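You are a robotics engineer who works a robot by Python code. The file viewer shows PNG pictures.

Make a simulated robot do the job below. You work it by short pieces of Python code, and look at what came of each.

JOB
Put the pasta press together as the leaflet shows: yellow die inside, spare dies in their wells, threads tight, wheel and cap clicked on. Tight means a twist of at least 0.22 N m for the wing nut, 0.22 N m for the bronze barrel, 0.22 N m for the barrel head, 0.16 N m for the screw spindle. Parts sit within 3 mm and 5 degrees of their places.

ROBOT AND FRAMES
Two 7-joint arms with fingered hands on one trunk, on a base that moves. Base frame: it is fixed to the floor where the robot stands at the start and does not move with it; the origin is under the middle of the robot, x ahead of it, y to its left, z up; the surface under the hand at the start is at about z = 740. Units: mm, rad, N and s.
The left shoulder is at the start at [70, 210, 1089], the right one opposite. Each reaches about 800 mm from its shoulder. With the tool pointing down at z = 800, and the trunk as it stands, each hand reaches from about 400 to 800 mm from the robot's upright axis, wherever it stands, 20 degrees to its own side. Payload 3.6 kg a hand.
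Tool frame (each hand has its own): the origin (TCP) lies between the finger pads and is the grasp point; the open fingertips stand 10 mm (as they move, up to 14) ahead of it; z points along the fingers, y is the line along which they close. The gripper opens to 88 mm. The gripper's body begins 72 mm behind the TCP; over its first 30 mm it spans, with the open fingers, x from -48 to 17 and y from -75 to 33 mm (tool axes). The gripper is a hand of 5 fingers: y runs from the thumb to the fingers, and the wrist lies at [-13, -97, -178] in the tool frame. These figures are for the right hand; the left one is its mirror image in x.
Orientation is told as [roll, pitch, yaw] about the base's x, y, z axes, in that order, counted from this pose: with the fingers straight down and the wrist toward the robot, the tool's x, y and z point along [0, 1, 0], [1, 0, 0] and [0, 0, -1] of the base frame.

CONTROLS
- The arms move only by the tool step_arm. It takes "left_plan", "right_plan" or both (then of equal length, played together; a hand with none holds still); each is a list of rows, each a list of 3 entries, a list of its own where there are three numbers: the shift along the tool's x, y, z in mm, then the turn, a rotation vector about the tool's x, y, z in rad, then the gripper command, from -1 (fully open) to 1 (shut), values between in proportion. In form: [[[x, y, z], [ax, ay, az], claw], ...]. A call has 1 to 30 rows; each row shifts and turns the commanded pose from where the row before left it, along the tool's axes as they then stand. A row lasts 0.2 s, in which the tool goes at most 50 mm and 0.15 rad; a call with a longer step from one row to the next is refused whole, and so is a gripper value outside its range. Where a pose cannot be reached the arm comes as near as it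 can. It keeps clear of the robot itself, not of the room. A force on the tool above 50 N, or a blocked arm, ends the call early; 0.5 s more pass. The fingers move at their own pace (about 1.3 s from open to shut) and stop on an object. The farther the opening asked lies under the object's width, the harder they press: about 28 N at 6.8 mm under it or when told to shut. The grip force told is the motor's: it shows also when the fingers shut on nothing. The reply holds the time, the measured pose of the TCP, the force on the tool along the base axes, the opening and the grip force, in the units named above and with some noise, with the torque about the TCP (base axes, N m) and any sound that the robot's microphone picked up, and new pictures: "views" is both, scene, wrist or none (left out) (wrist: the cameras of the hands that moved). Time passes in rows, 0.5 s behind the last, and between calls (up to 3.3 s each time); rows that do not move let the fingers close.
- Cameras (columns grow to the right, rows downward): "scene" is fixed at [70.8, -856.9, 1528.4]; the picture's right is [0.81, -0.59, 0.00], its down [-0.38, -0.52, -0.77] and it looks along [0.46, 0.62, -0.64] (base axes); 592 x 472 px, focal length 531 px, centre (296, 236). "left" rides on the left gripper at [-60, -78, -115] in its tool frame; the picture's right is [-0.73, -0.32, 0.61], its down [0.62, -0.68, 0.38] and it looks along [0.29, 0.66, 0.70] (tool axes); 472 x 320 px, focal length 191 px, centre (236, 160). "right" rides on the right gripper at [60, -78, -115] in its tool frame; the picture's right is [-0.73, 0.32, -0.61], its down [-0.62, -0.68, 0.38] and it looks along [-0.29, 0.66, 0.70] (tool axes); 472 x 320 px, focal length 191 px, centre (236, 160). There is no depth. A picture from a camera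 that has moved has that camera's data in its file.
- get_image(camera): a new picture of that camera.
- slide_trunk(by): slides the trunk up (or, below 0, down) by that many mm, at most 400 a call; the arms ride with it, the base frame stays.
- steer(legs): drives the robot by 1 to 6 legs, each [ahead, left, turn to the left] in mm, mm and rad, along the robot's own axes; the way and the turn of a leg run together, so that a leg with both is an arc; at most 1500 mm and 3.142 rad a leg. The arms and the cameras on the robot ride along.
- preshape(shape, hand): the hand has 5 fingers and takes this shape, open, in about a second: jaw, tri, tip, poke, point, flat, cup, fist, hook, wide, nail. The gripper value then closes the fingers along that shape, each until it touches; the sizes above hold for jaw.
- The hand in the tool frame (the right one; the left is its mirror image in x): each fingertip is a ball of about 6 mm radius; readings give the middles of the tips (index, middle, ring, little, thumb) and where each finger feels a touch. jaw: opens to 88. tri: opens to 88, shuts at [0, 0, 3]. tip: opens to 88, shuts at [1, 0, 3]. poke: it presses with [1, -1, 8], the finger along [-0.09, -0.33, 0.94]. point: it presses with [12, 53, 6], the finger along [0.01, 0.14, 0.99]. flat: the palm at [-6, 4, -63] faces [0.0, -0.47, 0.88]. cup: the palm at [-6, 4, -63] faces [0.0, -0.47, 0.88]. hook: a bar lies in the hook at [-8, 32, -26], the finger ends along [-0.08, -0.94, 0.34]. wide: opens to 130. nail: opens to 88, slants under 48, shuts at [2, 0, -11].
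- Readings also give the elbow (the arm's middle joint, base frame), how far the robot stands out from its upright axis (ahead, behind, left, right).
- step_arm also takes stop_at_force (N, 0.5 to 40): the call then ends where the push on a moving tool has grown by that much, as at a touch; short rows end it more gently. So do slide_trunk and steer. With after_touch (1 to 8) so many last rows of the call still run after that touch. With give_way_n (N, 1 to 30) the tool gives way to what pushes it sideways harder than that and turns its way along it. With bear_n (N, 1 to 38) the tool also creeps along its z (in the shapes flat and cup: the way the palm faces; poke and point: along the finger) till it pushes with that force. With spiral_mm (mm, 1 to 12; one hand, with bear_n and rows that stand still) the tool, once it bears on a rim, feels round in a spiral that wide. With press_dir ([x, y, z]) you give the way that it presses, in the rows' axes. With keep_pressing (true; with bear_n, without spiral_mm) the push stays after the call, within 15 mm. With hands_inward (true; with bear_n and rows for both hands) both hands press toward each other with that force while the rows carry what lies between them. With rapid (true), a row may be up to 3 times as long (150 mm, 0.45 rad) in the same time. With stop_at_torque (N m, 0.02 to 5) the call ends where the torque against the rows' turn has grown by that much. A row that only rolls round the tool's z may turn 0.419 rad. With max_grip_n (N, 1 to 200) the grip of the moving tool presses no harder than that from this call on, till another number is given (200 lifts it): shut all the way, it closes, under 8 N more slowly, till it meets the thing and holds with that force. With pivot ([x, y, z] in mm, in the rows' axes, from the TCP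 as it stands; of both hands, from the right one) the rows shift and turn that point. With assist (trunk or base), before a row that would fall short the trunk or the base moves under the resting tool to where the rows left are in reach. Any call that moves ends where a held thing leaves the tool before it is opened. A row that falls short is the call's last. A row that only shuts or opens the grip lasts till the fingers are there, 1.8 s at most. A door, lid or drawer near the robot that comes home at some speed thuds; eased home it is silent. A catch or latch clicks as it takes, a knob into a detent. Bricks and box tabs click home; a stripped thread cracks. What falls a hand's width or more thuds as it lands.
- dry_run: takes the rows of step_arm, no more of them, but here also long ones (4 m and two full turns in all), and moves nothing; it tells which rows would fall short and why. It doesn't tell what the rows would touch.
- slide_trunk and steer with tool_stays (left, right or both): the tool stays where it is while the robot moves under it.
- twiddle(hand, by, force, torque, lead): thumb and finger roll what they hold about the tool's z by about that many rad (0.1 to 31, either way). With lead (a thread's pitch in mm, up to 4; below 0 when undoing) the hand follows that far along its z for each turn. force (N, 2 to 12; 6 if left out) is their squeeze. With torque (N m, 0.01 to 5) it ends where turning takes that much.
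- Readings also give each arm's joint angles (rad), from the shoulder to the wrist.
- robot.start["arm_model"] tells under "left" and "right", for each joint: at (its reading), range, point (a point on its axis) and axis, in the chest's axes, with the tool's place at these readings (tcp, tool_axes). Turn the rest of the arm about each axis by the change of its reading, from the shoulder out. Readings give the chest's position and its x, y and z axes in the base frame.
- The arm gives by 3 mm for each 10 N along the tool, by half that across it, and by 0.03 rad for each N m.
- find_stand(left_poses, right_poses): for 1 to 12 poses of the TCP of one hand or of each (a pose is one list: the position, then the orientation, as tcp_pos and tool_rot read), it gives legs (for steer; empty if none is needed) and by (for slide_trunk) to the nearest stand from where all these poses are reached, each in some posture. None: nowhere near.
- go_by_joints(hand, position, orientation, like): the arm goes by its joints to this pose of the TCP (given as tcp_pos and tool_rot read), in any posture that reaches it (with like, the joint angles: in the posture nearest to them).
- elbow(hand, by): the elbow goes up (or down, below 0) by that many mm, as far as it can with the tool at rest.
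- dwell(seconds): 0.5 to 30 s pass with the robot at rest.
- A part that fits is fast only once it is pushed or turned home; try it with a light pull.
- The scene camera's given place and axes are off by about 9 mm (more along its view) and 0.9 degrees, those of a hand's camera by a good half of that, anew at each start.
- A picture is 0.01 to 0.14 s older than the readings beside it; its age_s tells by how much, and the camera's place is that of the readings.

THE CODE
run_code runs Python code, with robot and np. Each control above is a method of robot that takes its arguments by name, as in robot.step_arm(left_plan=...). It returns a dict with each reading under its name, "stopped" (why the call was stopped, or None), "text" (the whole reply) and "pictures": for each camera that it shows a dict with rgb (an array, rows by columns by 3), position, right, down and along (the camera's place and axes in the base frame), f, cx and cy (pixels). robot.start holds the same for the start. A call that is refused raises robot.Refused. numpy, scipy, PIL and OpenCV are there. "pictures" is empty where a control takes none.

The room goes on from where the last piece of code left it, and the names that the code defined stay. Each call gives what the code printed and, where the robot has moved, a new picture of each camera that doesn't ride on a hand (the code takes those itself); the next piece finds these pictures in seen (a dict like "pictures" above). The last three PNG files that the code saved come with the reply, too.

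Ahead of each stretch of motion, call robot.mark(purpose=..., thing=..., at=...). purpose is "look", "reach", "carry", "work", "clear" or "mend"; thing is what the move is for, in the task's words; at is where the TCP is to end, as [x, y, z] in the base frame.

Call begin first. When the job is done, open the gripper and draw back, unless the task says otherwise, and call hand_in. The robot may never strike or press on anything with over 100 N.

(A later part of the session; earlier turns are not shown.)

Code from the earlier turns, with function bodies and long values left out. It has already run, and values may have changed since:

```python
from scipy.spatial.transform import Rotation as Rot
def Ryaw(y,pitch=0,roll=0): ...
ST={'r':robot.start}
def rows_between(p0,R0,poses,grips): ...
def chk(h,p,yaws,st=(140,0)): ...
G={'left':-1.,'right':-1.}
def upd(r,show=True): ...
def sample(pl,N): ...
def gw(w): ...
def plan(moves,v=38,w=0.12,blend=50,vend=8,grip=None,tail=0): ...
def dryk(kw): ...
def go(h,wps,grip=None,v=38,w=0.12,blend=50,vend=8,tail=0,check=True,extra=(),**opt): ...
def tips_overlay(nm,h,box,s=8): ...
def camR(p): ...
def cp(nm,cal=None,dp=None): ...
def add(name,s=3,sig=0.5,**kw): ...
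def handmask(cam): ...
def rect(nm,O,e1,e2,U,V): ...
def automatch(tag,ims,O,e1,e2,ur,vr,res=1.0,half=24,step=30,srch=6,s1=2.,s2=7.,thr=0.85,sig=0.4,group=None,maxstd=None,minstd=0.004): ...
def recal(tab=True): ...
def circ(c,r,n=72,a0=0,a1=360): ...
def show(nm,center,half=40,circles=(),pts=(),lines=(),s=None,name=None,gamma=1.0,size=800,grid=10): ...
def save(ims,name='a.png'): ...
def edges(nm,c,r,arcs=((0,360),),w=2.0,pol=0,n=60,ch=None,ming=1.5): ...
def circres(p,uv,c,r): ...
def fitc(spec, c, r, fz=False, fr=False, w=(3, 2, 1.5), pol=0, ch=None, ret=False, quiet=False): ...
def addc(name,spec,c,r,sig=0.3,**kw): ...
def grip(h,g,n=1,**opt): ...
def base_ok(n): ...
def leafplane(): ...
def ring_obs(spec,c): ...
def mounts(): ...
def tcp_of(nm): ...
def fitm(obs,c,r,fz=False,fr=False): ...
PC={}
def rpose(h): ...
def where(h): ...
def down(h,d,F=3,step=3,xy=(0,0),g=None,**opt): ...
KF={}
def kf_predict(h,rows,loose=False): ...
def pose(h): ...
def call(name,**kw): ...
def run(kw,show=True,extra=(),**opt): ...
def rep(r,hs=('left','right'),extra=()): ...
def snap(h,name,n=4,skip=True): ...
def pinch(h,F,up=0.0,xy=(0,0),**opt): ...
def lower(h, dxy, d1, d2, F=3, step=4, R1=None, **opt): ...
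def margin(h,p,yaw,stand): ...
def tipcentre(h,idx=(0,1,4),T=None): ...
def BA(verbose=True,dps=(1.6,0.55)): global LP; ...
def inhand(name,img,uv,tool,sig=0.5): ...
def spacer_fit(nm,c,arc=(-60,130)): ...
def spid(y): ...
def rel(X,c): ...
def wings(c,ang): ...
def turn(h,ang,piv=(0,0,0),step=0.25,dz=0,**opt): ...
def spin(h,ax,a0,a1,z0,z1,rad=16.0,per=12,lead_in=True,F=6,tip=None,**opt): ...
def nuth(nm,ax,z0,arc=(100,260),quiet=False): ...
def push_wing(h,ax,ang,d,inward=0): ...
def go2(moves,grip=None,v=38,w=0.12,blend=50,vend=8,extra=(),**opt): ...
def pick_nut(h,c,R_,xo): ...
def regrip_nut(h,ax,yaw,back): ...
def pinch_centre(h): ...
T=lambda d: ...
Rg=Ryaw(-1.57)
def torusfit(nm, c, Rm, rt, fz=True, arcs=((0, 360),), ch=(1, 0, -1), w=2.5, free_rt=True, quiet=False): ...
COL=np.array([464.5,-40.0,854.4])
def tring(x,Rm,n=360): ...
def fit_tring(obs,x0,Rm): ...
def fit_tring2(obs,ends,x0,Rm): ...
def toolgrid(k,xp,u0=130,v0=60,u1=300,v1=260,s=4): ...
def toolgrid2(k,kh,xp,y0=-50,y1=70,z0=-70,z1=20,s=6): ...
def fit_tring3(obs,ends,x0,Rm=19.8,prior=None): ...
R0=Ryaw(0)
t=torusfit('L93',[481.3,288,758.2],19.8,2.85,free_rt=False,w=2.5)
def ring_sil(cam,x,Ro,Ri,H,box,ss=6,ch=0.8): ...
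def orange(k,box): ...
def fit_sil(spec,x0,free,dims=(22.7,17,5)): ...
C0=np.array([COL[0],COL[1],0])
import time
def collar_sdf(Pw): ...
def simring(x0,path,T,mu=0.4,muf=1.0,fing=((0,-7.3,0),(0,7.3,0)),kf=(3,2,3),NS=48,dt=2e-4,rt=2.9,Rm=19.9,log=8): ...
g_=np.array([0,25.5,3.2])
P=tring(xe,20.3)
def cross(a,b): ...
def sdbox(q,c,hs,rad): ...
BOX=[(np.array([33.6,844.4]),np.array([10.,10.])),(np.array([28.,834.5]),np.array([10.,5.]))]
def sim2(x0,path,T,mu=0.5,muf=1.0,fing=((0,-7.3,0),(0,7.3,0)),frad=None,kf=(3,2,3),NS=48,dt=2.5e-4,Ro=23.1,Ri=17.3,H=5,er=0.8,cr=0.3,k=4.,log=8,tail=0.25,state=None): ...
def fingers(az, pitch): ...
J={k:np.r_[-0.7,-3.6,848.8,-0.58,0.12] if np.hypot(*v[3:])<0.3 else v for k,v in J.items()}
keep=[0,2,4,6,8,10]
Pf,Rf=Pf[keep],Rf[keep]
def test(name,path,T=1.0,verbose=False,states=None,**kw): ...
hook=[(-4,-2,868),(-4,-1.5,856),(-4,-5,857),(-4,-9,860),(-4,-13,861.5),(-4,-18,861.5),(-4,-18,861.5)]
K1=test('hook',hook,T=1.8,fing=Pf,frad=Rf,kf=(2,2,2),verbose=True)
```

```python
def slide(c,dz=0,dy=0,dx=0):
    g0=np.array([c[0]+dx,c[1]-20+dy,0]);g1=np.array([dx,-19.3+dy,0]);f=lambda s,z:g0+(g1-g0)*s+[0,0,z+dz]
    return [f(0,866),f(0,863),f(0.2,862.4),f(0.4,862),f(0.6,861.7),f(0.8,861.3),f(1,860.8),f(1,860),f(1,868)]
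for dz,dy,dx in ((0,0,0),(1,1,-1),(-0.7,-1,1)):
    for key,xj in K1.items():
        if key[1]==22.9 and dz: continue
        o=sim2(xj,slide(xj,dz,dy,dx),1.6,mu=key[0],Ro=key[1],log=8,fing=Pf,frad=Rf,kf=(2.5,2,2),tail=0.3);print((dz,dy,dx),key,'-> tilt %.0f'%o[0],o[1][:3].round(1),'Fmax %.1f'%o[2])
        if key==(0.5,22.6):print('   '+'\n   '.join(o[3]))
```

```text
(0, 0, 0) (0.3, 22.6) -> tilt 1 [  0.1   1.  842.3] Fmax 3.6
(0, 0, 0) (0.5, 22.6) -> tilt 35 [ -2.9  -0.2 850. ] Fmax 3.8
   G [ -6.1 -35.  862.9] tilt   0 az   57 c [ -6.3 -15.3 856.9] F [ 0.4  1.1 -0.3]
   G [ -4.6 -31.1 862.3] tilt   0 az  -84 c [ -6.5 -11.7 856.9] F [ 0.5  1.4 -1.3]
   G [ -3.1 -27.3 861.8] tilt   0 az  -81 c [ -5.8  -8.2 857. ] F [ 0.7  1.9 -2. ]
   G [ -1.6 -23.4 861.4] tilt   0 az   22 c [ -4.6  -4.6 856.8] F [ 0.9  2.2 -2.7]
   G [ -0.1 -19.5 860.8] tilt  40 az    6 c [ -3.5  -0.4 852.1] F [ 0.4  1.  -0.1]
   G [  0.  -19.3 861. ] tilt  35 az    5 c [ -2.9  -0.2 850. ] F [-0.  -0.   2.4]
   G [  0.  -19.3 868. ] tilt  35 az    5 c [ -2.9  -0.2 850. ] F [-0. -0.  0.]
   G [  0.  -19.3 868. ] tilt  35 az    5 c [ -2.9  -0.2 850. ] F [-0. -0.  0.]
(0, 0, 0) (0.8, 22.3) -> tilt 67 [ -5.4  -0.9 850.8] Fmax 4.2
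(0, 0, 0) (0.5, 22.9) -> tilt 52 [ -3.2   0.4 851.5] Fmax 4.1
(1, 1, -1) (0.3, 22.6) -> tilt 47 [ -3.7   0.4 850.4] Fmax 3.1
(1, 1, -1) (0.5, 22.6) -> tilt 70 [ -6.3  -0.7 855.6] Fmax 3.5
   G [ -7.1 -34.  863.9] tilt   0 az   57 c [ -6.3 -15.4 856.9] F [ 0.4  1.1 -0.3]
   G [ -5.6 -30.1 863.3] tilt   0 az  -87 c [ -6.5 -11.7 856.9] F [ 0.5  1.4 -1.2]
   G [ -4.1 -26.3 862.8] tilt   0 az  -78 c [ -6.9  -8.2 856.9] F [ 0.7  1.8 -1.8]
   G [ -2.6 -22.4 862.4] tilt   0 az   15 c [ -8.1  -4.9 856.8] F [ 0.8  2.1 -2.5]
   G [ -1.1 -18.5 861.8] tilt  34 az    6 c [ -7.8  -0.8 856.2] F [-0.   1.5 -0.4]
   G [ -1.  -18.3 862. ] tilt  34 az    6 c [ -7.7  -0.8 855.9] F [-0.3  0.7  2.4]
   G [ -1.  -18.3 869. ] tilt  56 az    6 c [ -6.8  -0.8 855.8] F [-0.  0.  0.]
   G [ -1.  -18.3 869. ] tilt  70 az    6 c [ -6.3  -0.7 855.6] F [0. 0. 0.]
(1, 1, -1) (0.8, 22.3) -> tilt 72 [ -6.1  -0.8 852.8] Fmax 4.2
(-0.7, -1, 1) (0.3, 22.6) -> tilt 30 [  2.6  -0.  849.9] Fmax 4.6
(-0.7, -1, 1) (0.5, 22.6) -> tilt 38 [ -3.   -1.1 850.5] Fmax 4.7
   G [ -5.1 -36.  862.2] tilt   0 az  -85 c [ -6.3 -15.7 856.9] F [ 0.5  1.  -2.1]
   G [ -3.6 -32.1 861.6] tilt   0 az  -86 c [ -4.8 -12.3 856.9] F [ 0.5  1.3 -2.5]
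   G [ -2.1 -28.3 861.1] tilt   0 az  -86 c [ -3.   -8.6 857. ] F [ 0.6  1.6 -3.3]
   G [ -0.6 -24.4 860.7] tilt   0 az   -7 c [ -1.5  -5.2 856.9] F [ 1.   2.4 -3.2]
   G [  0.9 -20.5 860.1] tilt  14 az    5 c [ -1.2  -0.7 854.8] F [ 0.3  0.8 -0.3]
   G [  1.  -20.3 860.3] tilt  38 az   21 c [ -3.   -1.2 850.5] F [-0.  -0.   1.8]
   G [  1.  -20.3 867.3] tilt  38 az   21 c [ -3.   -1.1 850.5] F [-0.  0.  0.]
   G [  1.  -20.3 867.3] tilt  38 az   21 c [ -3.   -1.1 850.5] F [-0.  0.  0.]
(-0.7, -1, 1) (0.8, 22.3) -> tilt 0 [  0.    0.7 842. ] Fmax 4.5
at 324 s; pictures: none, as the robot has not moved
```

```python
def simB(X0,paths,T,mu,Ro,fing,frad,muf=1.0,kf=(2,2,2),NS=40,dt=3e-4,Ri=17.3,H=5,er=0.8,cr=0.3,k=4.,log=8,tail=0.3,grav=0.1):
    X0=np.array(X0,float);Bn=len(X0);mu=np.broadcast_to(mu,(Bn,)).astype(float);Ro=np.broadcast_to(Ro,(Bn,)).astype(float);Rm=(Ro+Ri)/2
    m=0.03;I=np.array([.5,.5,1])*m*0.02**2;g=grav/m
    a=np.linspace(0,2*np.pi,NS,endpoint=False);sr=np.stack([Ro-er,Ro-er,Ro-er,Rm,Ri+er+0*Ro],1);sz=np.array([H/2-er,0,er-H/2,er-H/2,er-H/2])
    Bp=np.stack([sr[:,:,None]*np.cos(a),sr[:,:,None]*np.sin(a),sz[None,:,None]+0*sr[:,:,None]*a],-1).reshape(Bn,-1,3);n_=Bp.shape[1]
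    c=X0[:,:3].copy();Rw=Rot.from_rotvec(np.c_[X0[:,3:5],np.zeros(Bn)]).as_matrix();v=np.zeros((Bn,3));w=np.zeros((Bn,3))
    fing=np.broadcast_to(np.array(fing,float),(Bn,)+np.shape(fing)[-2:]);frad=np.array(frad,float);paths=np.array(paths,float);n=int((T+tail)/dt)
    ts=np.linspace(0,T,paths.shape[1]);tt=np.arange(n)*dt;cm=np.stack([[np.interp(tt,ts,P[:,j]) for j in range(3)] for P in paths]).transpose(2,0,1)
    Fp=paths[:,0,None]+fing;Fv=np.zeros_like(Fp);mf=0.01;S=np.zeros((2,Bn*n_,3));Sf=np.zeros_like(Fp);kf=np.array(kf,float);Fmax=np.zeros(Bn);out=[];bi=np.repeat(np.arange(Bn),n_);prev=[np.array([],int)]*2
    def con(pen,N,vr,S,mu,k):
        vn=(vr*N).sum(-1);fn=np.maximum(k*pen-0.002*vn,0)*(pen>0);S+=(vr-vn[...,None]*N)*dt;S-=(S*N).sum(-1,keepdims=True)*N
        ft=-k*.7*S;mag=np.sqrt((ft*ft).sum(-1))+1e-12;sc=np.minimum(1,mu*fn/mag);S*=sc[...,None];return fn[...,None]*N+ft*sc[...,None]
    def rz(P):
        r=np.hypot(P[...,0],P[...,1])+1e-9;return np.stack([r,P[...,2]],-1),P[...,0]/r,P[...,1]/r
    up=lambda gq,cx,sy:np.stack([gq[...,0]*cx,gq[...,0]*sy,gq[...,1]],-1)
    hsz=np.stack([(Ro-Ri)/2,0*Ro+H/2],1)[:,None];cen=np.stack([Rm,0*Rm],1)[:,None]
    for i in range(n):
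        rr=(Bp@Rw.transpose(0,2,1));Pw=(c[:,None]+rr).reshape(-1,3);rr=rr.reshape(-1,3);r2=Pw[:,0]**2+Pw[:,1]**2;F=np.zeros((Bn,3));Tq=np.zeros((Bn,3))
        for b,(bc,bh) in enumerate(BOX):
            if b==0:bc,bh=np.array([26.8,844.4]),np.array([3.2,10.])
            ii=np.nonzero((r2>(bc[0]-bh[0]-er)**2)&(Pw[:,2]<bc[1]+bh[1]+er))[0]
            Sb=S[b][ii];S[b][prev[b]]=0;prev[b]=ii
            if len(ii):
                q,cx,sy=rz(Pw[ii]);d,gq=sdbox(q,bc,bh,cr);j=bi[ii];f=con(np.maximum(er-d,0),up(gq,cx,sy),v[j]+cross(w[j],rr[ii]),Sb,mu[j],k);S[b][ii]=Sb;np.add.at(F,j,f);np.add.at(Tq,j,cross(rr[ii],f))
        L=(Fp-c[:,None])@Rw;q,cx,sy=rz(L);d,gq=sdbox(q,cen,hsz,er);N=-up(gq,cx,sy)@Rw.transpose(0,2,1)
        rf=Fp+N*frad[:,None]-c[:,None];Ff=con(np.maximum(frad-d,0),N,v[:,None]+cross(w[:,None],rf)-Fv,Sf,muf,8.)
        q,cx,sy=rz(Fp);Fc=0
        for bc,bh in ((np.array([26.8,844.4]),np.array([3.2,10.])),BOX[1]):
            d,gq=sdbox(q,bc,bh,cr);Fc=Fc+(20*np.maximum(frad-d,0))[...,None]*up(gq,cx,sy)
        cv=(cm[min(i+1,n-1)]-cm[i])/dt;Fv+=(kf*(cm[i][:,None]+fing-Fp)-Ff+Fc-0.006*(Fv-cv[:,None]))/mf*1e3*dt;Fp=Fp+Fv*dt;Ft=(Ff-Fc).sum(1);Fmax=np.maximum(Fmax,np.linalg.norm(Ft,axis=1))
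        v+=((F+Ff.sum(1))/m*1e3-[0,0,g*1e3])*dt-v*4*dt;tq=(Tq+cross(rf,Ff).sum(1))*1e-3
        wb=np.einsum('bji,bj->bi',Rw,w)+np.einsum('bji,bj->bi',Rw,tq)/I*dt;w=np.einsum('bij,bj->bi',Rw,wb)*(1-4*dt)
        c=c+v*dt;Rw=Rot.from_rotvec(w*dt).as_matrix()@Rw
        if (i+1)%(n//log)==0:out.append((cm[i].copy(),c.copy(),Rw[:,:,2].copy(),Ft.copy()))
    nz=Rw[:,:,2]*np.sign(Rw[:,2:3,2]);t=np.arccos(np.minimum(1,nz[:,2]));ax=np.stack([-nz[:,1],nz[:,0]],1)/(np.hypot(nz[:,0],nz[:,1])+1e-9)[:,None]
    return np.degrees(t),np.c_[c,ax*t[:,None]],Fmax,out
def trace(o,b):
    for cm,c,nz,F in o[3]:print('   G',cm[b].round(1),'tilt %3.0f az %4.0f'%(np.degrees(np.arccos(min(1,abs(nz[b,2])))),np.degrees(np.arctan2(nz[b,1],nz[b,0]))),'c',c[b].round(1),'F',F[b].round(1))
Pf,Rf,d=fingers(np.pi,0)
PAR=[(0.3,22.6),(0.5,22.6),(0.8,22.4),(0.5,22.9),(0.9,22.9),(0.6,23.1)]
ERR=[(0,0,0),(1,1,1),(-1,-1,-1),(1,-1,0)]
def batch(name,path,T,X0,fing=Pf,frad=Rf,tr=None,ERR=ERR,**kw):
    cases=[(p_,e) for p_ in PAR for e in ERR];X=[X0(p_,e) if callable(X0) else X0 for p_,e in cases]
    t0=time.time();o=simB(X,[np.array(path)+e for p_,e in cases],T,[p_[0] for p_,e in cases],[p_[1] for p_,e in cases],fing,frad,**kw)
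    ok=(o[0]<6)&(o[1][:,2]<845);print(name,'ok %d/%d'%(ok.sum(),len(ok)),'(%.0f s)'%(time.time()-t0));print('  tilt',o[0].round().astype(int).reshape(len(PAR),-1).tolist());print('  z',(o[1][:,2]-842).round().astype(int).reshape(len(PAR),-1).tolist());print('  Fmax',o[2].round().astype(int).reshape(len(PAR),-1).tolist())
    if tr is not None:trace(o,tr)
    return o
XJ=np.r_[-0.7,-3.3,849.2,-0.58,0.12]
pull=[(-5,-2,868),(-5,-1.5,856),(-5,-5,857),(-5,-9,860),(-5,-15,861.5),(-5,-15,861.5),(-6,-8,860),(-6,-7,850),(-6,-7,841),(-5,-1,843),(-4.5,4.5,846),(-4.5,4.5,846),(-5,0,846),(-5,0,868)]
o=batch('hook+pull',pull,2.8,XJ,tr=4,log=14)
```

```text
hook+pull ok 9/24 (14 s)
  tilt [[28, 39, 6, 0], [39, 63, 1, 0], [5, 27, 32, 29], [2, 0, 62, 0], [71, 42, 35, 35], [30, 30, 28, 5]]
  z [[8, 8, 2, 0], [8, 12, 1, 0], [2, 7, 7, 7], [1, 0, 14, 0], [34, 9, 34, 9], [30, 10, 34, 2]]
  Fmax [[7, 12, 11, 15], [13, 11, 12, 18], [15, 13, 21, 17], [13, 9, 23, 8], [23, 28, 32, 24], [21, 18, 30, 24]]
   G [ -5.   -1.6 856. ] tilt  35 az   75 c [ -0.7  -2.8 849.7] F [0. 0. 0.]
   G [ -5.   -5.2 857.2] tilt  23 az   68 c [ -1.2  -3.1 853.6] F [-0.1 -0.3  0.3]
   G [ -5.   -9.5 860.1] tilt  23 az   60 c [ -4.   -7.1 856.2] F [-0.1 -0.6  0.4]
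   G [ -5.  -15.  861.5] tilt   0 az -120 c [ -6.7 -11.5 857. ] F [0. 0. 0.]
   G [ -5.1 -14.  861.3] tilt   2 az   60 c [ -6.7 -11.4 856.9] F [0. 0. 0.]
   G [ -6.   -7.8 858.3] tilt   0 az   60 c [ -6.7 -11.5 856.9] F [0. 0. 0.]
   G [ -6.   -7.  848.3] tilt  37 az   57 c [ -5.4  -8.2 857.4] F [ 0.3  0.  -1.5]
   G [ -5.8  -5.7 841.4] tilt  38 az   53 c [ -4.6  -6.1 854.2] F [-0.2 -1.8 -3.9]
   G [ -4.9   0.4 843.7] tilt  34 az   49 c [ -1.8  -2.1 850.1] F [-0.1  0.8  0.1]
   G [ -4.5   4.5 846. ] tilt  48 az   39 c [ -0.7   0.8 853.2] F [-0.7  4.2  0.3]
   G [ -4.7   3.1 846. ] tilt  49 az   37 c [ -1.    0.5 853.1] F [-0.6  1.8  0.3]
   G [ -5.    0.  853.3] tilt  39 az   27 c [ -2.9  -1.5 849.9] F [0. 0. 0.]
   G [ -5.   0. 868.] tilt  39 az   27 c [ -2.9  -1.5 849.9] F [0. 0. 0.]
   G [ -5.   0. 868.] tilt  39 az   27 c [ -2.9  -1.5 849.9] F [0. 0. 0.]
at 324 s; pictures: none, as the robot has not moved
```

```python
Pf2,Rf2,d=fingers(np.pi/2,0)
def sl(yend,zend,zs=864.6):
    y0=-13-18.8
    return [(0,y0,867),(0,y0,zs+0.3),(0,y0+3,zs),(0,y0+6,zs),(0,y0+9,zs),(0,-20.3,zs-0.6),(0,yend-0.3,zs-2),(0,yend,zend),(0,yend,zend),(0,yend,868)]
XF=np.r_[0,-13,856.9,0,0]
E2=[(0,0,0),(1,0.7,0.4),(-1,-0.7,-0.5),(1.5,-0.5,0)]
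def batch2(name,path,T,tr=None,E=E2,fing=Pf2,frad=Rf2,**kw):
    # errors: the ring starts off by e (and is carried off-centre by it); heights off by e[2]
    cases=[(p_,e) for p_ in PAR for e in E];X=[XF+[e[0],e[1],0,0,0] for p_,e in cases]
    t0=time.time();o=simB(X,[np.array(path)+e for p_,e in cases],T,[p_[0] for p_,e in cases],[p_[1] for p_,e in cases],fing,frad,**kw)
    ok=(o[0]<6)&(o[1][:,2]<845);print(name,'ok %d/%d'%(ok.sum(),len(ok)),'(%.0f s)'%(time.time()-t0));print('  tilt',o[0].round().astype(int).reshape(len(PAR),-1).tolist());print('  z',(o[1][:,2]-842).round().astype(int).reshape(len(PAR),-1).tolist());print('  Fmax',o[2].round().astype(int).reshape(len(PAR),-1).tolist())
    if tr is not None:trace(o,tr)
    return o
o=batch2('slide a',sl(-18.3,859),2.0,tr=4,log=12)
o=batch2('slide b',sl(-17,858),2.0)
```

```text
slide a ok 15/24 (10 s)
  tilt [[0, 2, 5, 3], [2, 1, 1, 29], [2, 1, 5, 22], [1, 2, 9, 27], [61, 0, 0, 0], [0, 2, 26, 0]]
  z [[0, 1, 2, 1], [1, 1, 1, 8], [1, 0, 2, 7], [0, 1, 3, 9], [11, 15, 15, 15], [0, 1, 9, 0]]
  Fmax [[4, 2, 6, 4], [5, 3, 7, 5], [5, 3, 38, 7], [5, 2, 8, 6], [30, 2, 5, 3], [6, 3, 10, 7]]
   G [  0.  -31.8 865.2] tilt   0 az  -90 c [ -0. -13. 857.] F [ 0.   0.1 -0.5]
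   G [  0.  -29.6 864.7] tilt   0 az  -90 c [  0.  -11.2 856.9] F [-0.   1.2 -2.1]
   G [  0.  -27.1 864.6] tilt   0 az  -90 c [ -0.   -8.5 857. ] F [-0.   0.8 -2.3]
   G [  0.  -24.5 864.6] tilt   0 az  -90 c [ -0.   -5.8 856.9] F [-0.   0.3 -2.7]
   G [  0.  -22.  864.4] tilt   0 az   90 c [ -0.   -3.7 856.8] F [ 0.   1.5 -3. ]
   G [  0.  -20.  863.8] tilt   5 az   90 c [ -0.   -0.7 853.1] F [0. 0. 0.]
   G [  0.  -18.6 862.5] tilt   8 az   90 c [ -0.    0.4 845.2] F [0. 0. 0.]
   G [  0.  -18.3 859.4] tilt   8 az  -90 c [  0.   -1.  845.5] F [0. 0. 0.]
   G [  0.  -18.3 859. ] tilt  11 az   90 c [ -0.   -0.1 846.1] F [0. 0. 0.]
   G [  0.  -18.3 864.5] tilt   4 az   93 c [ -0.1   0.5 843.7] F [0. 0. 0.]
   G [  0.  -18.3 868. ] tilt   3 az   21 c [ -0.1   0.  843.3] F [0. 0. 0.]
   G [  0.  -18.3 868. ] tilt   2 az   45 c [ -0.6  -0.  842.6] F [0. 0. 0.]
slide b ok 15/24 (9 s)
  tilt [[0, 1, 6, 2], [1, 1, 4, 0], [0, 2, 9, 1], [1, 5, 0, 12], [0, 0, 0, 0], [3, 6, 25, 28]]
  z [[0, 0, 2, 1], [0, 0, 3, 0], [0, 1, 3, 0], [0, 2, 0, 5], [0, 15, 15, 15], [1, 2, 9, 10]]
  Fmax [[4, 2, 6, 4], [4, 3, 6, 4], [5, 3, 10, 6], [5, 2, 7, 5], [8, 2, 5, 3], [5, 3, 8, 6]]
at 324 s; pictures: none, as the robot has not moved
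```

```python
def rolled(deg):
    return Pf@Rot.from_rotvec([-np.radians(deg),0,0]).as_matrix().T
E3=[(0,0,0),(1,0.8,0.5),(-1,-0.8,-0.5),(1,-0.8,0.5),(-1,0.8,-0.5)]
def gpath(tube,deg,pre=0.5,x=-3.3):
    n=np.array([0,np.sin(np.radians(deg)),np.cos(np.radians(deg))])
    xs=np.linspace(x,-1,len(tube))
    return [np.array([xs[i],y,z])+n*(6.0-pre) for i,(y,z) in enumerate(tube)]
tube=[(-19,863),(-20.1,860.1),(-22,861.1),(-24,861.7),(-25.5,860),(-26,857.5),(-24,856.8),(-22,856.5),(-20,855.5),(-19.3,853.5),(-19.3,853.5),(-19,862)]
for deg in (25,35):
    o=batch('roll %d'%deg,gpath(tube,deg),2.2,XJ,fing=rolled(deg),tr=5,log=12,ERR=E3,tail=0.5)
```

```text
roll 25 ok 6/30 (12 s)
  tilt [[77, 0, 23, 90, 52], [58, 2, 83, 87, 42], [4, 1, 37, 32, 0], [82, 66, 54, 88, 61], [72, 44, 54, 24, 21], [54, 38, 1, 29, 46]]
  z [[10, 0, 8, 11, 8], [9, 1, 15, 12, 8], [2, 2, 7, 7, 0], [10, 10, 13, 10, 10], [13, 13, 10, 15, 15], [10, 10, 0, 12, 9]]
  Fmax [[3, 1, 6, 11, 3], [3, 1, 5, 14, 3], [2, 6, 3, 3, 2], [5, 4, 7, 5, 5], [9, 8, 9, 9, 9], [11, 11, 10, 11, 11]]
   G [ -3.1 -18.  865.2] tilt  32 az   76 c [ -0.7  -3.  849.3] F [ 0.1 -1.2 -1.5]
   G [ -2.8 -20.2 866.2] tilt   3 az  -95 c [ -0.5  -0.5 856.2] F [0. 0. 0.]
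   G [ -2.6 -22.2 866. ] tilt  90 az  -79 c [  0.2  -0.7 851.8] F [0. 0. 0.]
   G [ -2.4 -23.4 863.7] tilt  90 az  -79 c [ -0.   -0.7 851.7] F [0. 0. 0.]
   G [ -2.1 -22.4 862. ] tilt  90 az  -79 c [ -0.   -0.7 851.7] F [ 0.  0. -0.]
   G [ -1.9 -20.2 861.6] tilt  86 az  -79 c [ -0.2   0.1 851.8] F [ 0.  0. -0.]
   G [ -1.7 -17.9 860.6] tilt  81 az  -79 c [ -0.3   1.  851.8] F [ 0.  0. -0.]
   G [ -1.4 -17.  858.5] tilt  73 az  -79 c [ -0.6   2.5 851.7] F [0. 0. 0.]
   G [ -1.2 -16.9 859.5] tilt  58 az  -79 c [ -0.9   4.3 850.9] F [0. 0. 0.]
   G [ -1.  -16.7 867. ] tilt  58 az  -79 c [ -0.9   4.3 850.9] F [0. 0. 0.]
   G [ -1.  -16.7 867. ] tilt  58 az  -79 c [ -0.9   4.3 850.9] F [0. 0. 0.]
   G [ -1.  -16.7 867. ] tilt  58 az  -79 c [ -0.9   4.3 850.9] F [0. 0. 0.]
roll 35 ok 5/30 (16 s)
  tilt [[1, 8, 3, 47, 39], [1, 2, 83, 69, 55], [0, 21, 12, 26, 8], [77, 22, 4, 71, 50], [2, 22, 54, 24, 33], [26, 21, 43, 21, 37]]
  z [[0, 3, 1, 8, 8], [1, 2, 13, 11, 10], [0, 7, 4, 7, 3], [12, 14, 15, 13, 13], [15, 14, 11, 15, 14], [14, 15, 12, 13, 14]]
  Fmax [[3, 1, 4, 7, 5], [3, 1, 6, 6, 6], [2, 7, 10, 3, 2], [8, 7, 10, 8, 8], [9, 9, 8, 9, 9], [11, 10, 10, 11, 10]]
   G [ -3.1 -17.2 864.7] tilt  32 az   76 c [ -0.7  -3.  849.3] F [-0.  -1.6 -1.3]
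   G [ -2.8 -19.3 865.8] tilt  26 az  -86 c [ -2.7  -2.3 864.3] F [0. 0. 0.]
   G [ -2.6 -21.4 865.6] tilt  23 az  -28 c [  0.7  -0.5 851. ] F [0. 0. 0.]
   G [ -2.4 -22.6 863.3] tilt   1 az   -4 c [ -0.3   0.9 842.2] F [0. 0. 0.]
   G [ -2.1 -21.6 861.6] tilt   2 az  -10 c [ -0.3   0.7 842.6] F [0. 0. 0.]
   G [ -1.9 -19.3 861.1] tilt   2 az   96 c [ -0.6   0.3 842.6] F [0. 0. 0.]
   G [ -1.7 -17.1 860.1] tilt  10 az    2 c [ -0.2   0.1 845.9] F [0. 0. 0.]
   G [ -1.4 -16.1 858. ] tilt  18 az   -3 c [ -0.8   0.2 848.6] F [0. 0. 0.]
   G [ -1.2 -16.1 859.1] tilt   1 az  -80 c [ -0.7   0.7 842.5] F [0. 0. 0.]
   G [ -1.  -15.8 866.5] tilt   0 az  -46 c [ -0.6   0.8 842.2] F [0. 0. 0.]
   G [ -1.  -15.8 866.5] tilt   1 az  -10 c [ -0.5   0.8 842.4] F [0. 0. 0.]
   G [ -1.  -15.8 866.5] tilt   1 az  -22 c [ -0.7   0.7 842.5] F [0. 0. 0.]
at 324 s; pictures: none, as the robot has not moved
```

```python
def rep_hook(name,o):
    print(name);print('  tilt',o[0].round().astype(int).reshape(len(PAR),-1).tolist());print('  Fmax',o[2].round().astype(int).reshape(len(PAR),-1).tolist());print('  c',[tuple(int(round(a)) for a in (x[0],x[1],x[2]-857)) for x in o[1]])
def batchH(name,path,T,XS,E=E3,fing=Pf,frad=Rf):
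    cases=[(p_,e) for p_ in PAR for e in E]
    o=simB([XS]*len(cases),[np.array(path)+e for p_,e in cases],T,[p_[0] for p_,e in cases],[p_[1] for p_,e in cases],fing,frad,tail=0.4);rep_hook(name,o);return o
H1=[(-2,-1,868),(-2,-1,857),(-2,-4,858),(-2,-7,860.5),(-2,-10,862.3),(-2,-14,862.3),(-2,-17.5,862),(-2,-17.5,862),(-2,-15.5,870)]
o=batchH('H1',H1,1.8,XJ)
H2=[(-1,-1,868),(-1,-1,856),(-1,-4,857.5),(-1,-6,861.5),(-1,-9,864),(-1,-14,863.5),(-1,-17.5,862),(-1,-17.5,862),(-1,-15.5,870)]
o=batchH('H2',H2,1.8,XJ)
```

```text
H1
  tilt [[0, 0, 0, 0, 0], [0, 0, 0, 0, 0], [0, 0, 0, 0, 0], [0, 0, 0, 0, 0], [0, 0, 0, 0, 0], [2, 0, 0, 18, 0]]
  Fmax [[1, 1, 1, 1, 1], [1, 1, 1, 1, 1], [1, 1, 2, 1, 2], [5, 5, 5, 5, 5], [14, 13, 12, 13, 14], [13, 12, 12, 13, 12]]
  c [(-5, -13, 0), (-5, -12, 0), (-5, -14, 0), (-4, -13, 0), (-6, -13, 0), (-5, -13, 0), (-6, -12, 0), (-6, -14, 0), (-4, -13, 0), (-5, -13, 0), (-5, -13, 0), (-6, -13, 0), (-6, -15, 0), (-5, -13, 0), (-6, -13, 0), (-7, -13, 0), (-3, -11, 0), (-5, -15, 0), (-8, -15, 0), (-6, -12, 0), (-2, -20, 0), (-5, -13, 0), (-5, -14, 0), (-5, -17, 0), (-4, -16, 0), (-9, -21, 0), (-9, -15, 0), (-7, -19, 0), (-7, -25, -1), (-10, -15, 0)]
H2
  tilt [[0, 0, 0, 0, 0], [1, 1, 0, 8, 0], [0, 0, 0, 0, 1], [0, 67, 0, 6, 0], [0, 0, 0, 17, 11], [5, 74, 0, 0, 14]]
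  Fmax [[1, 1, 1, 1, 1], [1, 1, 1, 2, 1], [2, 2, 1, 1, 2], [5, 4, 5, 5, 4], [14, 16, 14, 15, 15], [13, 12, 12, 13, 12]]
  c [(-6, -13, 0), (-4, -12, 0), (-3, -13, 0), (-7, -15, 0), (-5, -12, 0), (-2, -12, 0), (-4, -11, 0), (-6, -14, 0), (0, -10, 0), (-5, -12, 0), (-4, -13, 0), (-7, -15, 0), (-5, -14, 0), (-3, -12, 0), (-5, -12, 0), (-3, -12, 0), (0, -1, -3), (-3, -14, 0), (0, -11, 0), (-8, -13, 0), (-6, -14, 0), (-4, -17, 0), (-6, -18, 0), (-15, -20, -1), (-3, -23, 0), (-12, -19, 0), (-6, -14, 15), (-9, -14, 0), (-1, -22, 0), (-8, -25, -1)]
at 324 s; pictures: none, as the robot has not moved
```

```python
h='left'
p,R=pose(h);KF.pop(h)
robot.mark(purpose='mend',thing='orange gasket',at=[437,-57.5,865])
def gmove(pts,R_=R0,g=None,**opt):
    p,R=pose(h);poses=[(C0+np.array(q)-R_@g_,R_) for q in pts]
    r=run({h+'_plan':rows_between(p,R,poses,[G[h] if g is None else g]*len(poses))},extra=('fingertips',),**opt)
    p,R=pose(h);t=np.array(r[h+'_fingertips']);print('  G',(p+R@g_-C0).round(1),'by tips',(p+R@((t[0]+t[1])/2)-C0).round(1));return r
r=gmove([(-2,-22,873),(-2,-12,873),(-2,-1,871)])
snap(h,'L98',n=3);snap('right','R98',n=2);snap('scene','S98',n=2)
P=tring(np.r_[XJ[:3]+C0,XJ[3:]],20)
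save([show('L98',COL,35,gamma=0.7,size=640,pts=P[::15],grid=5),show('R98',COL,18,gamma=0.7,size=640,pts=P[::15],grid=5),show('S98',COL,18,gamma=0.7,size=640,pts=P[::15],grid=5)])
```

```text
Traceback (most recent call last):
  File "code174", line 8, in <module>
    r=gmove([(-2,-22,873),(-2,-12,873),(-2,-1,871)])
  File "code174", line 5, in gmove
    p,R=pose(h);poses=[(C0+np.array(q)-R_@g_,R_) for q in pts]
        ~~~~^^^
  File "code28", line 29, in pose
    return KF[h][0].copy(),KF[h][1].copy()
           ~~^^^
KeyError: 'left'
at 324 s; pictures: none, as the robot has not moved
```

```python
PC.clear();where('left')
p,R=pose(h);d0=np.array([(0,0,5.5),(0,10.5,0),(0,11,-2)],float)
r=run({h+'_plan':[[list(R0.T@d),[0,0,0],G[h]] for d in d0]},extra=('fingertips',))
KF.pop(h);PC.clear();where(h);p,R=pose(h);print('G',p+R@g_-C0)
snap(h,'L98',n=3);snap('right','R98',n=2);snap('scene','S98',n=2)
P=tring(np.r_[XJ[:3]+C0,XJ[3:]],20)
save([show('L98',COL,35,gamma=0.7,size=640,pts=P[::15],grid=5),show('R98',COL,18,gamma=0.7,size=640,pts=P[::15],grid=5),show('S98',COL,18,gamma=0.7,size=640,pts=P[::15],grid=5)])
```

```text
> left [437.18 -62.37 870.65] [  8.99 -12.5   -3.55]
rows 3 t 325.3 stopped: None
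  left [436.2, -40.9, 872.5] [0.006, -0.009, -0.004] F [-0.7, -0.4, 0.1] T [0.01, 0.01, 0.01] w 40.1 gf 0.0
   left_fingertips : [[-7.2, 25.5, 3.5], [8.2, 25.5, 3.2], [20.6, -4.8, -46.1], [31.2, -7.4, -52.3], [0.0, -26.7, 1.9]]
   left joints allow a turn about the tool's z of : [1.222, -1.571]
  > left [435.34 -40.73 873.18] [ 6.38 -8.64 -4.79]
G [ -3.63  -0.83 870.2 ]
at 325 s; pictures: scene, a.png
```

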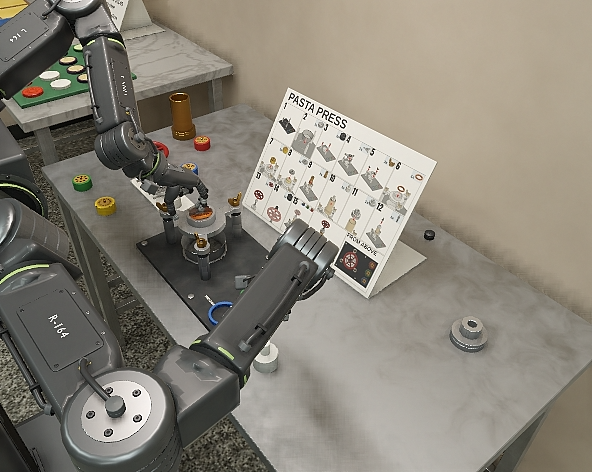

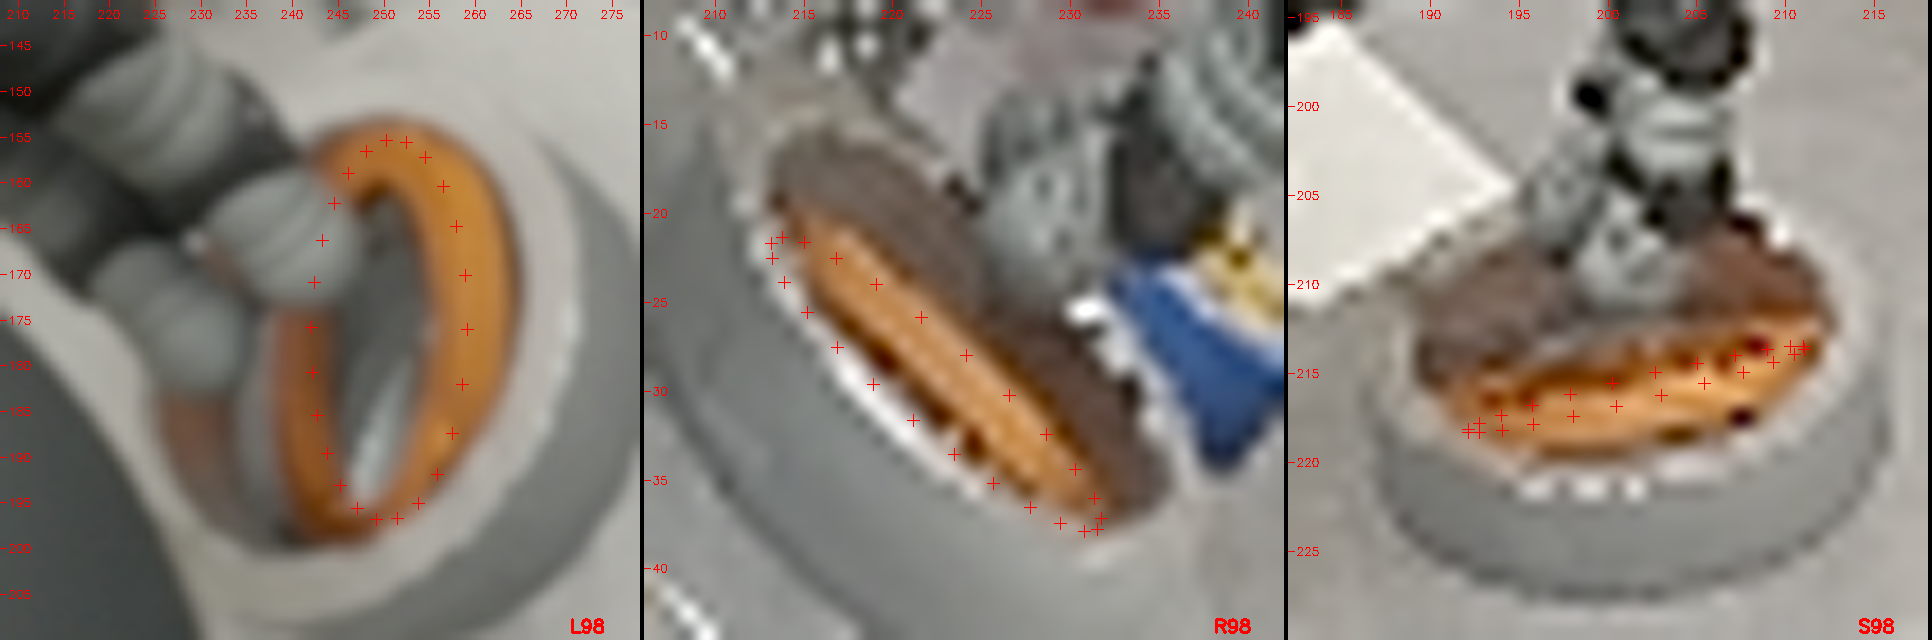

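```python
obs={'L98':[(245,158),(250.5,155.8),(257,159.5),(260,169),(259.5,181),(255,192),(248,198),(242.5,195),(241,186),(241,177)],'R98':[(216.5,22),(221,25.7),(225,29.5),(229,34)],'S98':[(193,217.3),(198,217.7),(203,216.5),(208,215),(210.5,213),(203,213.3),(198,214.7)]}
xf=fit_tring3(obs,[('S98',(212.5,212),(22,-7)),('L98',(251,152.7),(0,-1)),('L98',(264.7,171),(1,0))],np.r_[XJ[:3]+C0,XJ[3:]],Rm=20)
cl=fitm({'L98':[(265,162),(266,172),(263,184),(256,194),(246,199.7),(236,200.7),(228,196),(254,153)]},COL,23.7,fz=True,fr=True)
XS=np.r_[xf[:3]-[cl[0],cl[1],0],xf[3:]];print(XS)
o=batchH('H1',H1,1.8,np.r_[-0.9,-2.6,849.3,xf[3:]])
```

```text
[ 0.9  0.1  0.2  0.2  0.3  0.6  0.5  0.9  0.4  0.7  0.2  0.2  0.   0.3  0.6  0.1  0.2  0.1  0.1  0.1  0.1 -0.8  0.1 -2.4]
centre [ -1.67  -3.28 850.59] normal [0.09 0.46 0.88] tilt 28 hi [ -5.36 -20.57 859.93] lo [  2.02  14.02 841.25]
circle [463.84 -40.36 854.4   23.7 ] [-0.7  0.1  0.1 -0.1  0.1 -0.9 -1.6 -0.6]
[ -1.01  -2.92 850.59  -0.48   0.1 ]
H1
  tilt [[0, 0, 0, 0, 0], [0, 0, 0, 0, 0], [0, 0, 0, 0, 0], [5, 16, 16, 19, 0], [0, 0, 0, 0, 0], [17, 0, 16, 0, 5]]
  Fmax [[1, 1, 1, 1, 1], [1, 1, 1, 1, 1], [1, 1, 1, 1, 1], [9, 6, 6, 6, 6], [10, 12, 11, 10, 10], [13, 13, 14, 13, 13]]
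  c [(-7, -13, 0), (-9, -14, 0), (-6, -14, 0), (-5, -14, 0), (-6, -12, 0), (-5, -13, 0), (-6, -13, 0), (-5, -14, 0), (-4, -13, 0), (-6, -13, 0), (-7, -13, 0), (-7, -13, 0), (-7, -14, 0), (-8, -15, 0), (-8, -13, 0), (-15, -14, 0), (-14, -21, -1), (-13, -19, 0), (-15, -24, -2), (-11, -15, 0), (-6, -13, 0), (-4, -15, 0), (-5, -13, 0), (-6, -14, 0), (-9, -13, 0), (-10, -24, -1), (-3, -18, 0), (-13, -27, -2), (-4, -14, 0), (-8, -22, 0)]
at 325 s; pictures: none, as the robot has not moved
```

```python
r=gmove([(-2.3,-1,863),(-2.3,-1,857.3),(-2.3,-2.8,857.5),(-2.3,-4.4,858.2),(-2.3,-5.8,859.3),(-2.3,-7.2,860.5),(-2.3,-8.7,861.6),(-2.3,-10.5,862.3),(-2.3,-14,862.3),(-2.3,-17.5,862)],stop_at_force=7)
snap(h,'L99',n=3);snap('right','R99',n=2);snap('scene','S99',n=2)
rim=[(COL,23.6),(COL,30)]
save([show('L99',COL+[0,-8,0],45,gamma=0.7,size=640,circles=rim,grid=5),show('R99',COL+[0,-8,0],20,gamma=0.7,size=640,circles=rim,grid=5),show('S99',COL+[0,-8,0],20,gamma=0.7,size=640,circles=rim,grid=5)])
```

```text
rows 10 t 327.9 stopped: None
  left [439.5, -57.5, 866.1] [0.001, -0.005, -0.006] F [0.4, 0.0, 3.6] T [-0.03, -0.15, -0.02] w 40.2 gf 0.1
   left_fingertips : [[-7.6, 26.6, 3.2], [8.2, 25.5, 3.2], [20.6, -4.8, -46.1], [31.2, -7.4, -52.3], [0.0, -26.7, 1.9]]
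   left joints allow a turn about the tool's z of : [1.396, -1.571]
  G [ -0.8 -17.5 863.3] by tips [ -0.2 -17.2 863.3]
at 328 s; pictures: scene, a.png
```

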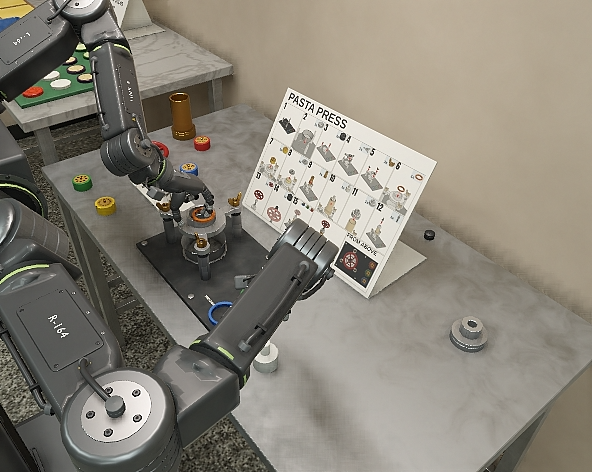

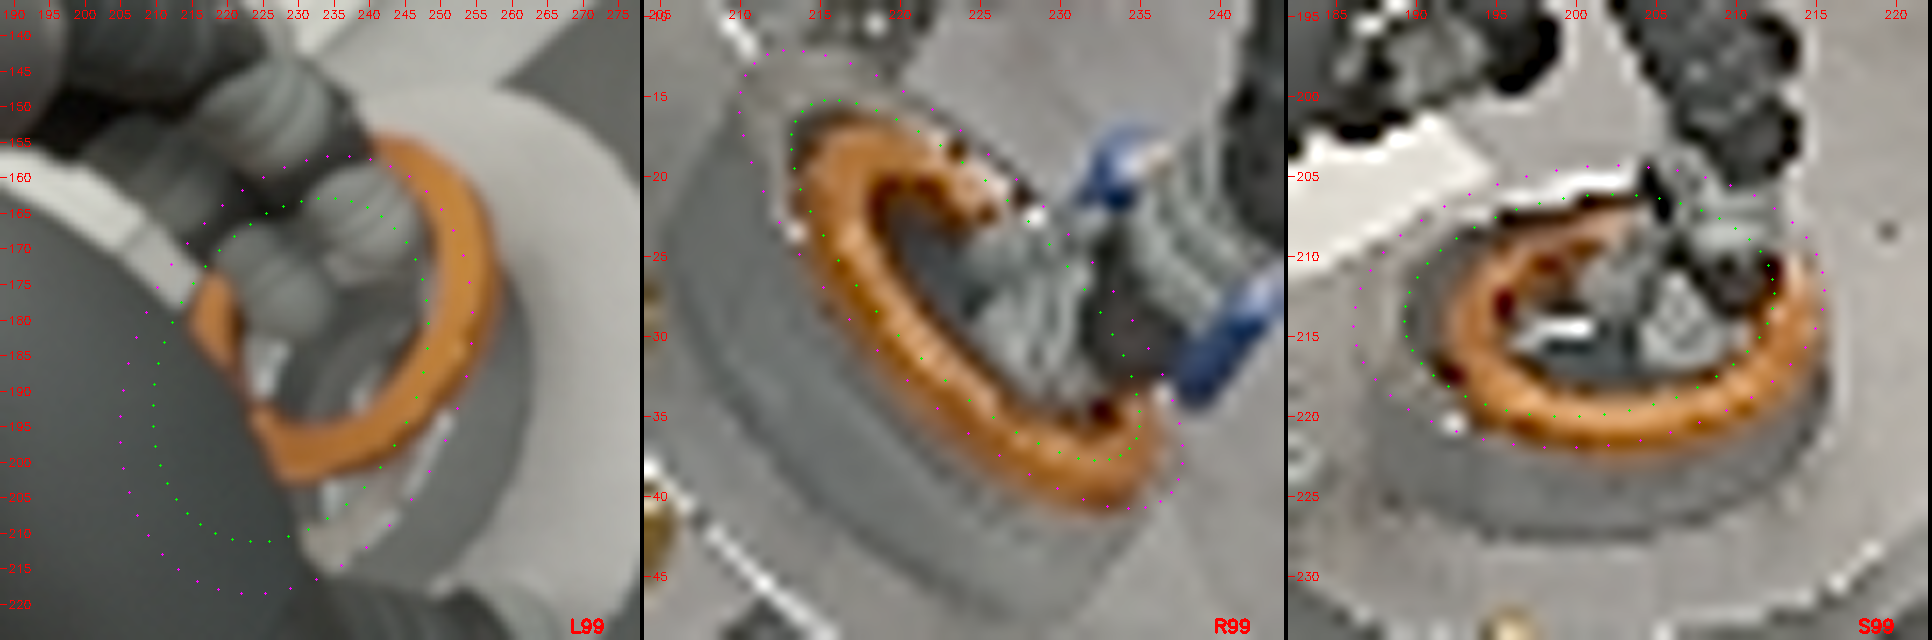

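```python
obs={'L99':[(243,156.3),(250,160),(253.3,168),(252.5,179),(247,190),(239,196.7),(230,198),(225.5,195),(218.5,180)],'R99':[(217,18.3),(215.5,21),(217.5,27),(222,33),(227,37),(232,38.7),(234.7,36.5),(221,18.5),(224.5,21)],'S99':[(201,208.7),(196,211),(193.7,215),(196,218.7),(202,220.2),(208,219.3),(213,216),(214,212.5)]}
xg=fit_tring3(obs,[],[465,-52,858,0,0],Rm=20)
cl=fitm({'L99':[(258,175),(262,190),(260,203),(253,214)]},[464.5,-40,838],30,fz=True,fr=True)
P=tring(xg,20)
save([show('L99',COL+[0,-8,0],45,gamma=0.7,size=640,pts=P[::15],grid=5),show('R99',COL+[0,-8,0],20,gamma=0.7,size=640,pts=P[::15],grid=5),show('S99',COL+[0,-8,0],20,gamma=0.7,size=640,pts=P[::15],grid=5)])
print(ST['r']['text'][:600])
```

```text
[0.2 0.1 0.3 0.3 0.1 0.4 0.1 0.9 0.1 0.4 0.4 0.3 0.4 0.3 0.1 0.1 0.3 0.  0.1 0.1 0.  0.2 0.4 0.4 0.1 0.5]
centre [ -0.44 -13.38 858.74] normal [-0.   -0.03  1.  ] tilt 2 hi [  0.61   6.58 859.42] lo [ -1.48 -33.34 858.07]
circle [462.73 -36.71 838.    30.  ] [ 0.1 -0.  -0.4  0.3]
t: 327.9
left_tcp_pos: [439.5, -57.5, 866.1]
left_tool_rot: [0.001, -0.005, -0.006]
left_wrist_force: [0.4, 0.0, 3.6]
left_ft_torque: [-0.03, -0.15, -0.02]
left_gripper_width: 40.2
left_grasp_force: 0.1
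left_shape: tri
left_fingertips: [[-7.6, 26.6, 3.2], [8.2, 25.5, 3.2], [20.6, -4.8, -46.1], [31.2, -7.4, -52.3], [0.0, -26.7, 1.9]]
left_joint angles: [2.03, 0.148, -2.107, 2.232, 1.049, -1.265, 2.217]
left_elbow: [393.1, 191.0, 1210.8]
right_tcp_pos: [431.1, -370.1, 902.3]
right_tool_rot: [0.004, -0.002, 1.099]
right_wrist_force: [0.1, 0.1, -0.1]
right_ft_torque: [0.02, -0.03, -0.02]
right_gri
at 328 s; pictures: a.png
```

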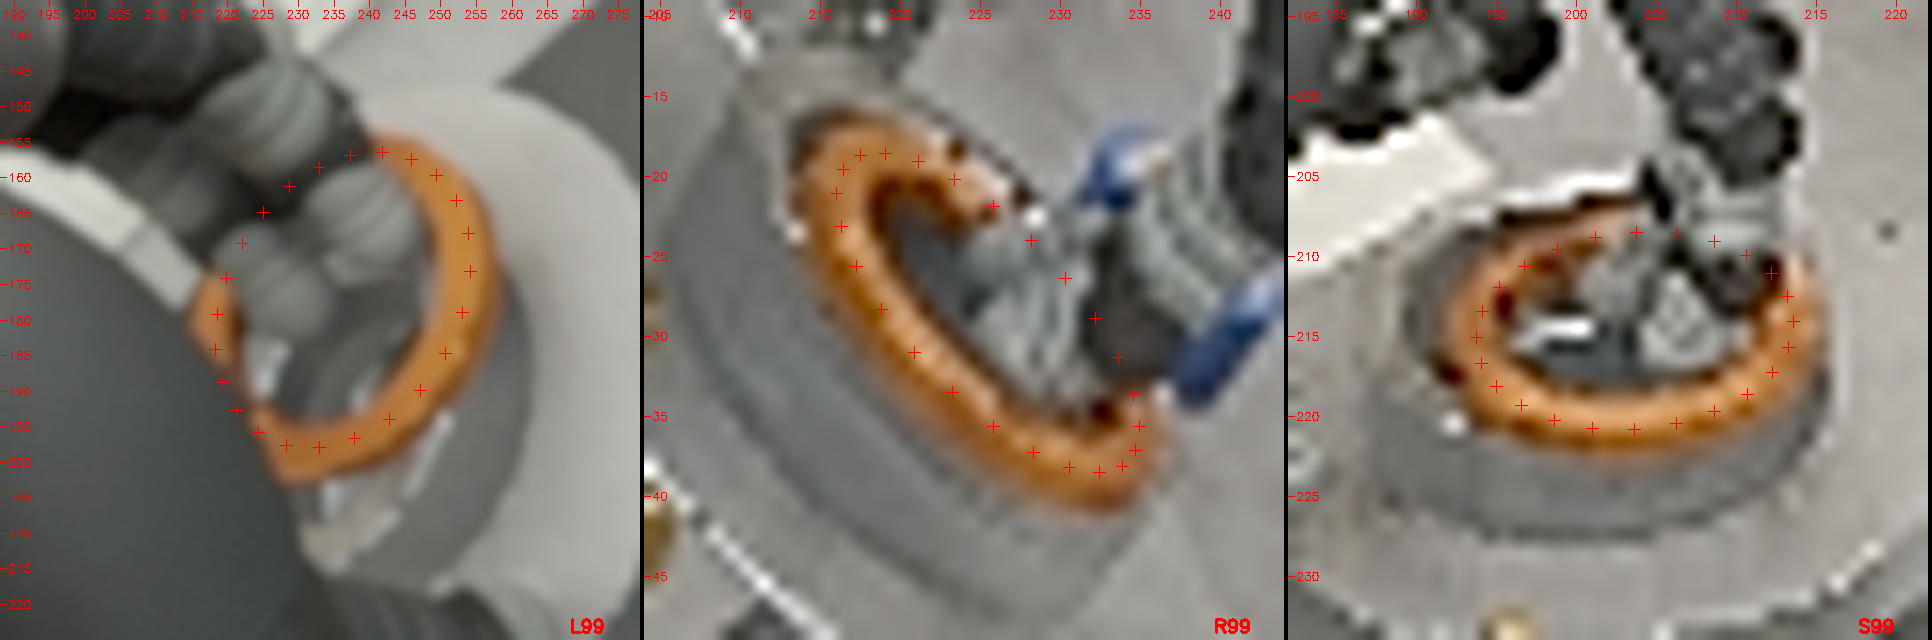

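```python
h='left'
g_=np.array([0.2,35.5,3.2])
robot.mark(purpose='mend',thing='orange gasket',at=[464.3,-23,863])
r=run({h+'_plan':[[[0,0,-2.5],[0,0,0],G[h]],[[1.5,-1,-9],[0,0,0],G[h]]]},show=False)
KF.pop(h);PC.clear();p,R=pose(h)
gt=C0+[-0.4,-32.2,871]
go(h,[(p+[4,6,5],Ryaw(-0.25)),(gt+[0,0,8]-Rg@g_,Rg),(gt-Rg@g_,Rg)],grip=(gw(60),0.1),v=15,blend=6,vend=4,extra=('fingertips',))
p,R=pose(h);t=np.array(ST['r'][h+'_fingertips']);print('G',(p+R@g_-C0).round(1),[(p+R@a-C0).round(1) for a in t[[0,1,4]]])
snap(h,'L100',n=3);snap('right','R100',n=3);snap('scene','S100',n=2)
save([show('L100',COL+[0,-8,0],45,gamma=0.7,size=640,circles=rim,pts=P[::15],grid=5),show('R100',COL+[0,-8,0],20,gamma=0.7,size=640,circles=rim,pts=P[::15],grid=5),show('S100',COL+[0,-8,0],20,gamma=0.7,size=640,circles=rim,pts=P[::15],grid=5)])
```

```text
Traceback (most recent call last):
  File "code180", line 7, in <module>
    go(h,[(p+[4,6,5],Ryaw(-0.25)),(gt+[0,0,8]-Rg@g_,Rg),(gt-Rg@g_,Rg)],grip=(gw(60),0.1),v=15,blend=6,vend=4,extra=('fingertips',))
    ~~^^^^^^^^^^^^^^^^^^^^^^^^^^^^^^^^^^^^^^^^^^^^^^^^^^^^^^^^^^^^^^^^^^^^^^^^^^^^^^^^^^^^^^^^^^^^^^^^^^^^^^^^^^^^^^^^^^^^^^^^^^^^^
  File "code7", line 86, in go
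    kw=plan({h:wps},v,w,blend,vend,None if grip is None else {h:grip},tail)
  File "code7", line 56, in plan
    pls={h:path(*pose(h),wps,v,w,blend,vend) for h,wps in moves.items()}
           ~~~~^^^^^^^^^^^^^^^^^^^^^^^^^^^^^
TypeError: 'list' object is not callable
at 329 s; pictures: scene
```

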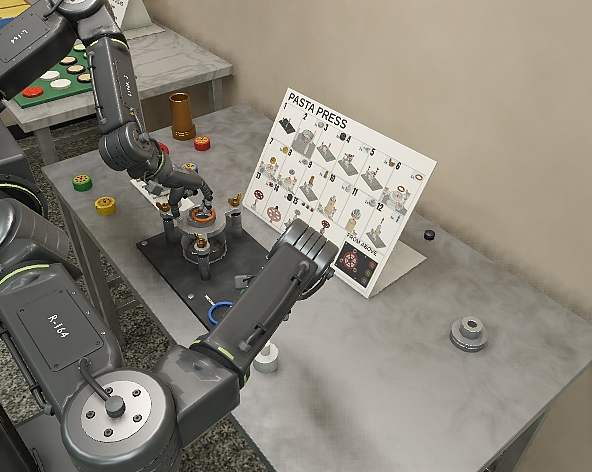

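```python
import linecache,ast
def restore():
    last={}
    for fn in sorted([k for k in linecache.cache if k.startswith('code') and k[4:].isdigit()],key=lambda s:int(s[4:])):
        src=''.join(linecache.getlines(fn))
        try:tr=ast.parse(src)
        except Exception:continue
        for nd in tr.body:
            if isinstance(nd,ast.FunctionDef):last[nd.name]=(fn,nd)
    for nme,(fn,nd) in last.items():
        if nme in globals() and not callable(globals()[nme]):
            print('restoring',nme,fn);exec(compile(ast.Module([nd],[]),fn,'exec'),globals())
restore()
```

```text
restoring path code7
restoring f code57
at 329 s; pictures: none, as the robot has not moved
```

```python
h='left'
p,R=pose(h)
gt=C0+[-0.4,-32.2,871]
go(h,[(p+[4,6,5],Ryaw(-0.25)),(gt+[0,0,8]-Rg@g_,Rg),(gt-Rg@g_,Rg)],grip=(gw(60),0.1),v=15,blend=6,vend=4,extra=('fingertips',))
p,R=pose(h);t=np.array(ST['r'][h+'_fingertips']);print('G',(p+R@g_-C0).round(1),[(p+R@a-C0).round(1) for a in t[[0,1,4]]])
snap(h,'L100',n=3);snap('right','R100',n=3);snap('scene','S100',n=2)
save([show('L100',COL+[0,-8,0],45,gamma=0.7,size=640,circles=rim,pts=P[::15],grid=5),show('R100',COL+[0,-8,0],20,gamma=0.7,size=640,circles=rim,pts=P[::15],grid=5),show('S100',COL+[0,-8,0],20,gamma=0.7,size=640,circles=rim,pts=P[::15],grid=5)])
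```

```text
rows 15 t 332.4 stopped: None
  left [463.2, -37.0, 876.0] [-0.005, 0.004, -1.562] F [0.7, 0.0, 0.4] T [-0.02, -0.02, -0.01] w 57.7 gf 0.0
   left_fingertips : [[-7.6, 36.0, 3.4], [8.1, 36.2, 3.0], [20.6, -4.8, -46.1], [31.2, -7.4, -52.3], [-0.9, -37.0, 2.6]]
   left joints allow a turn about the tool's z of : [1.571, -0.175]
G [ -0.5 -32.3 871.7] [array([ -8.3, -32.8, 871.6]), array([  7.4, -32.9, 871.9]), array([ -2.2,  40.2, 872.5])]
at 332 s; pictures: scene, a.png
```

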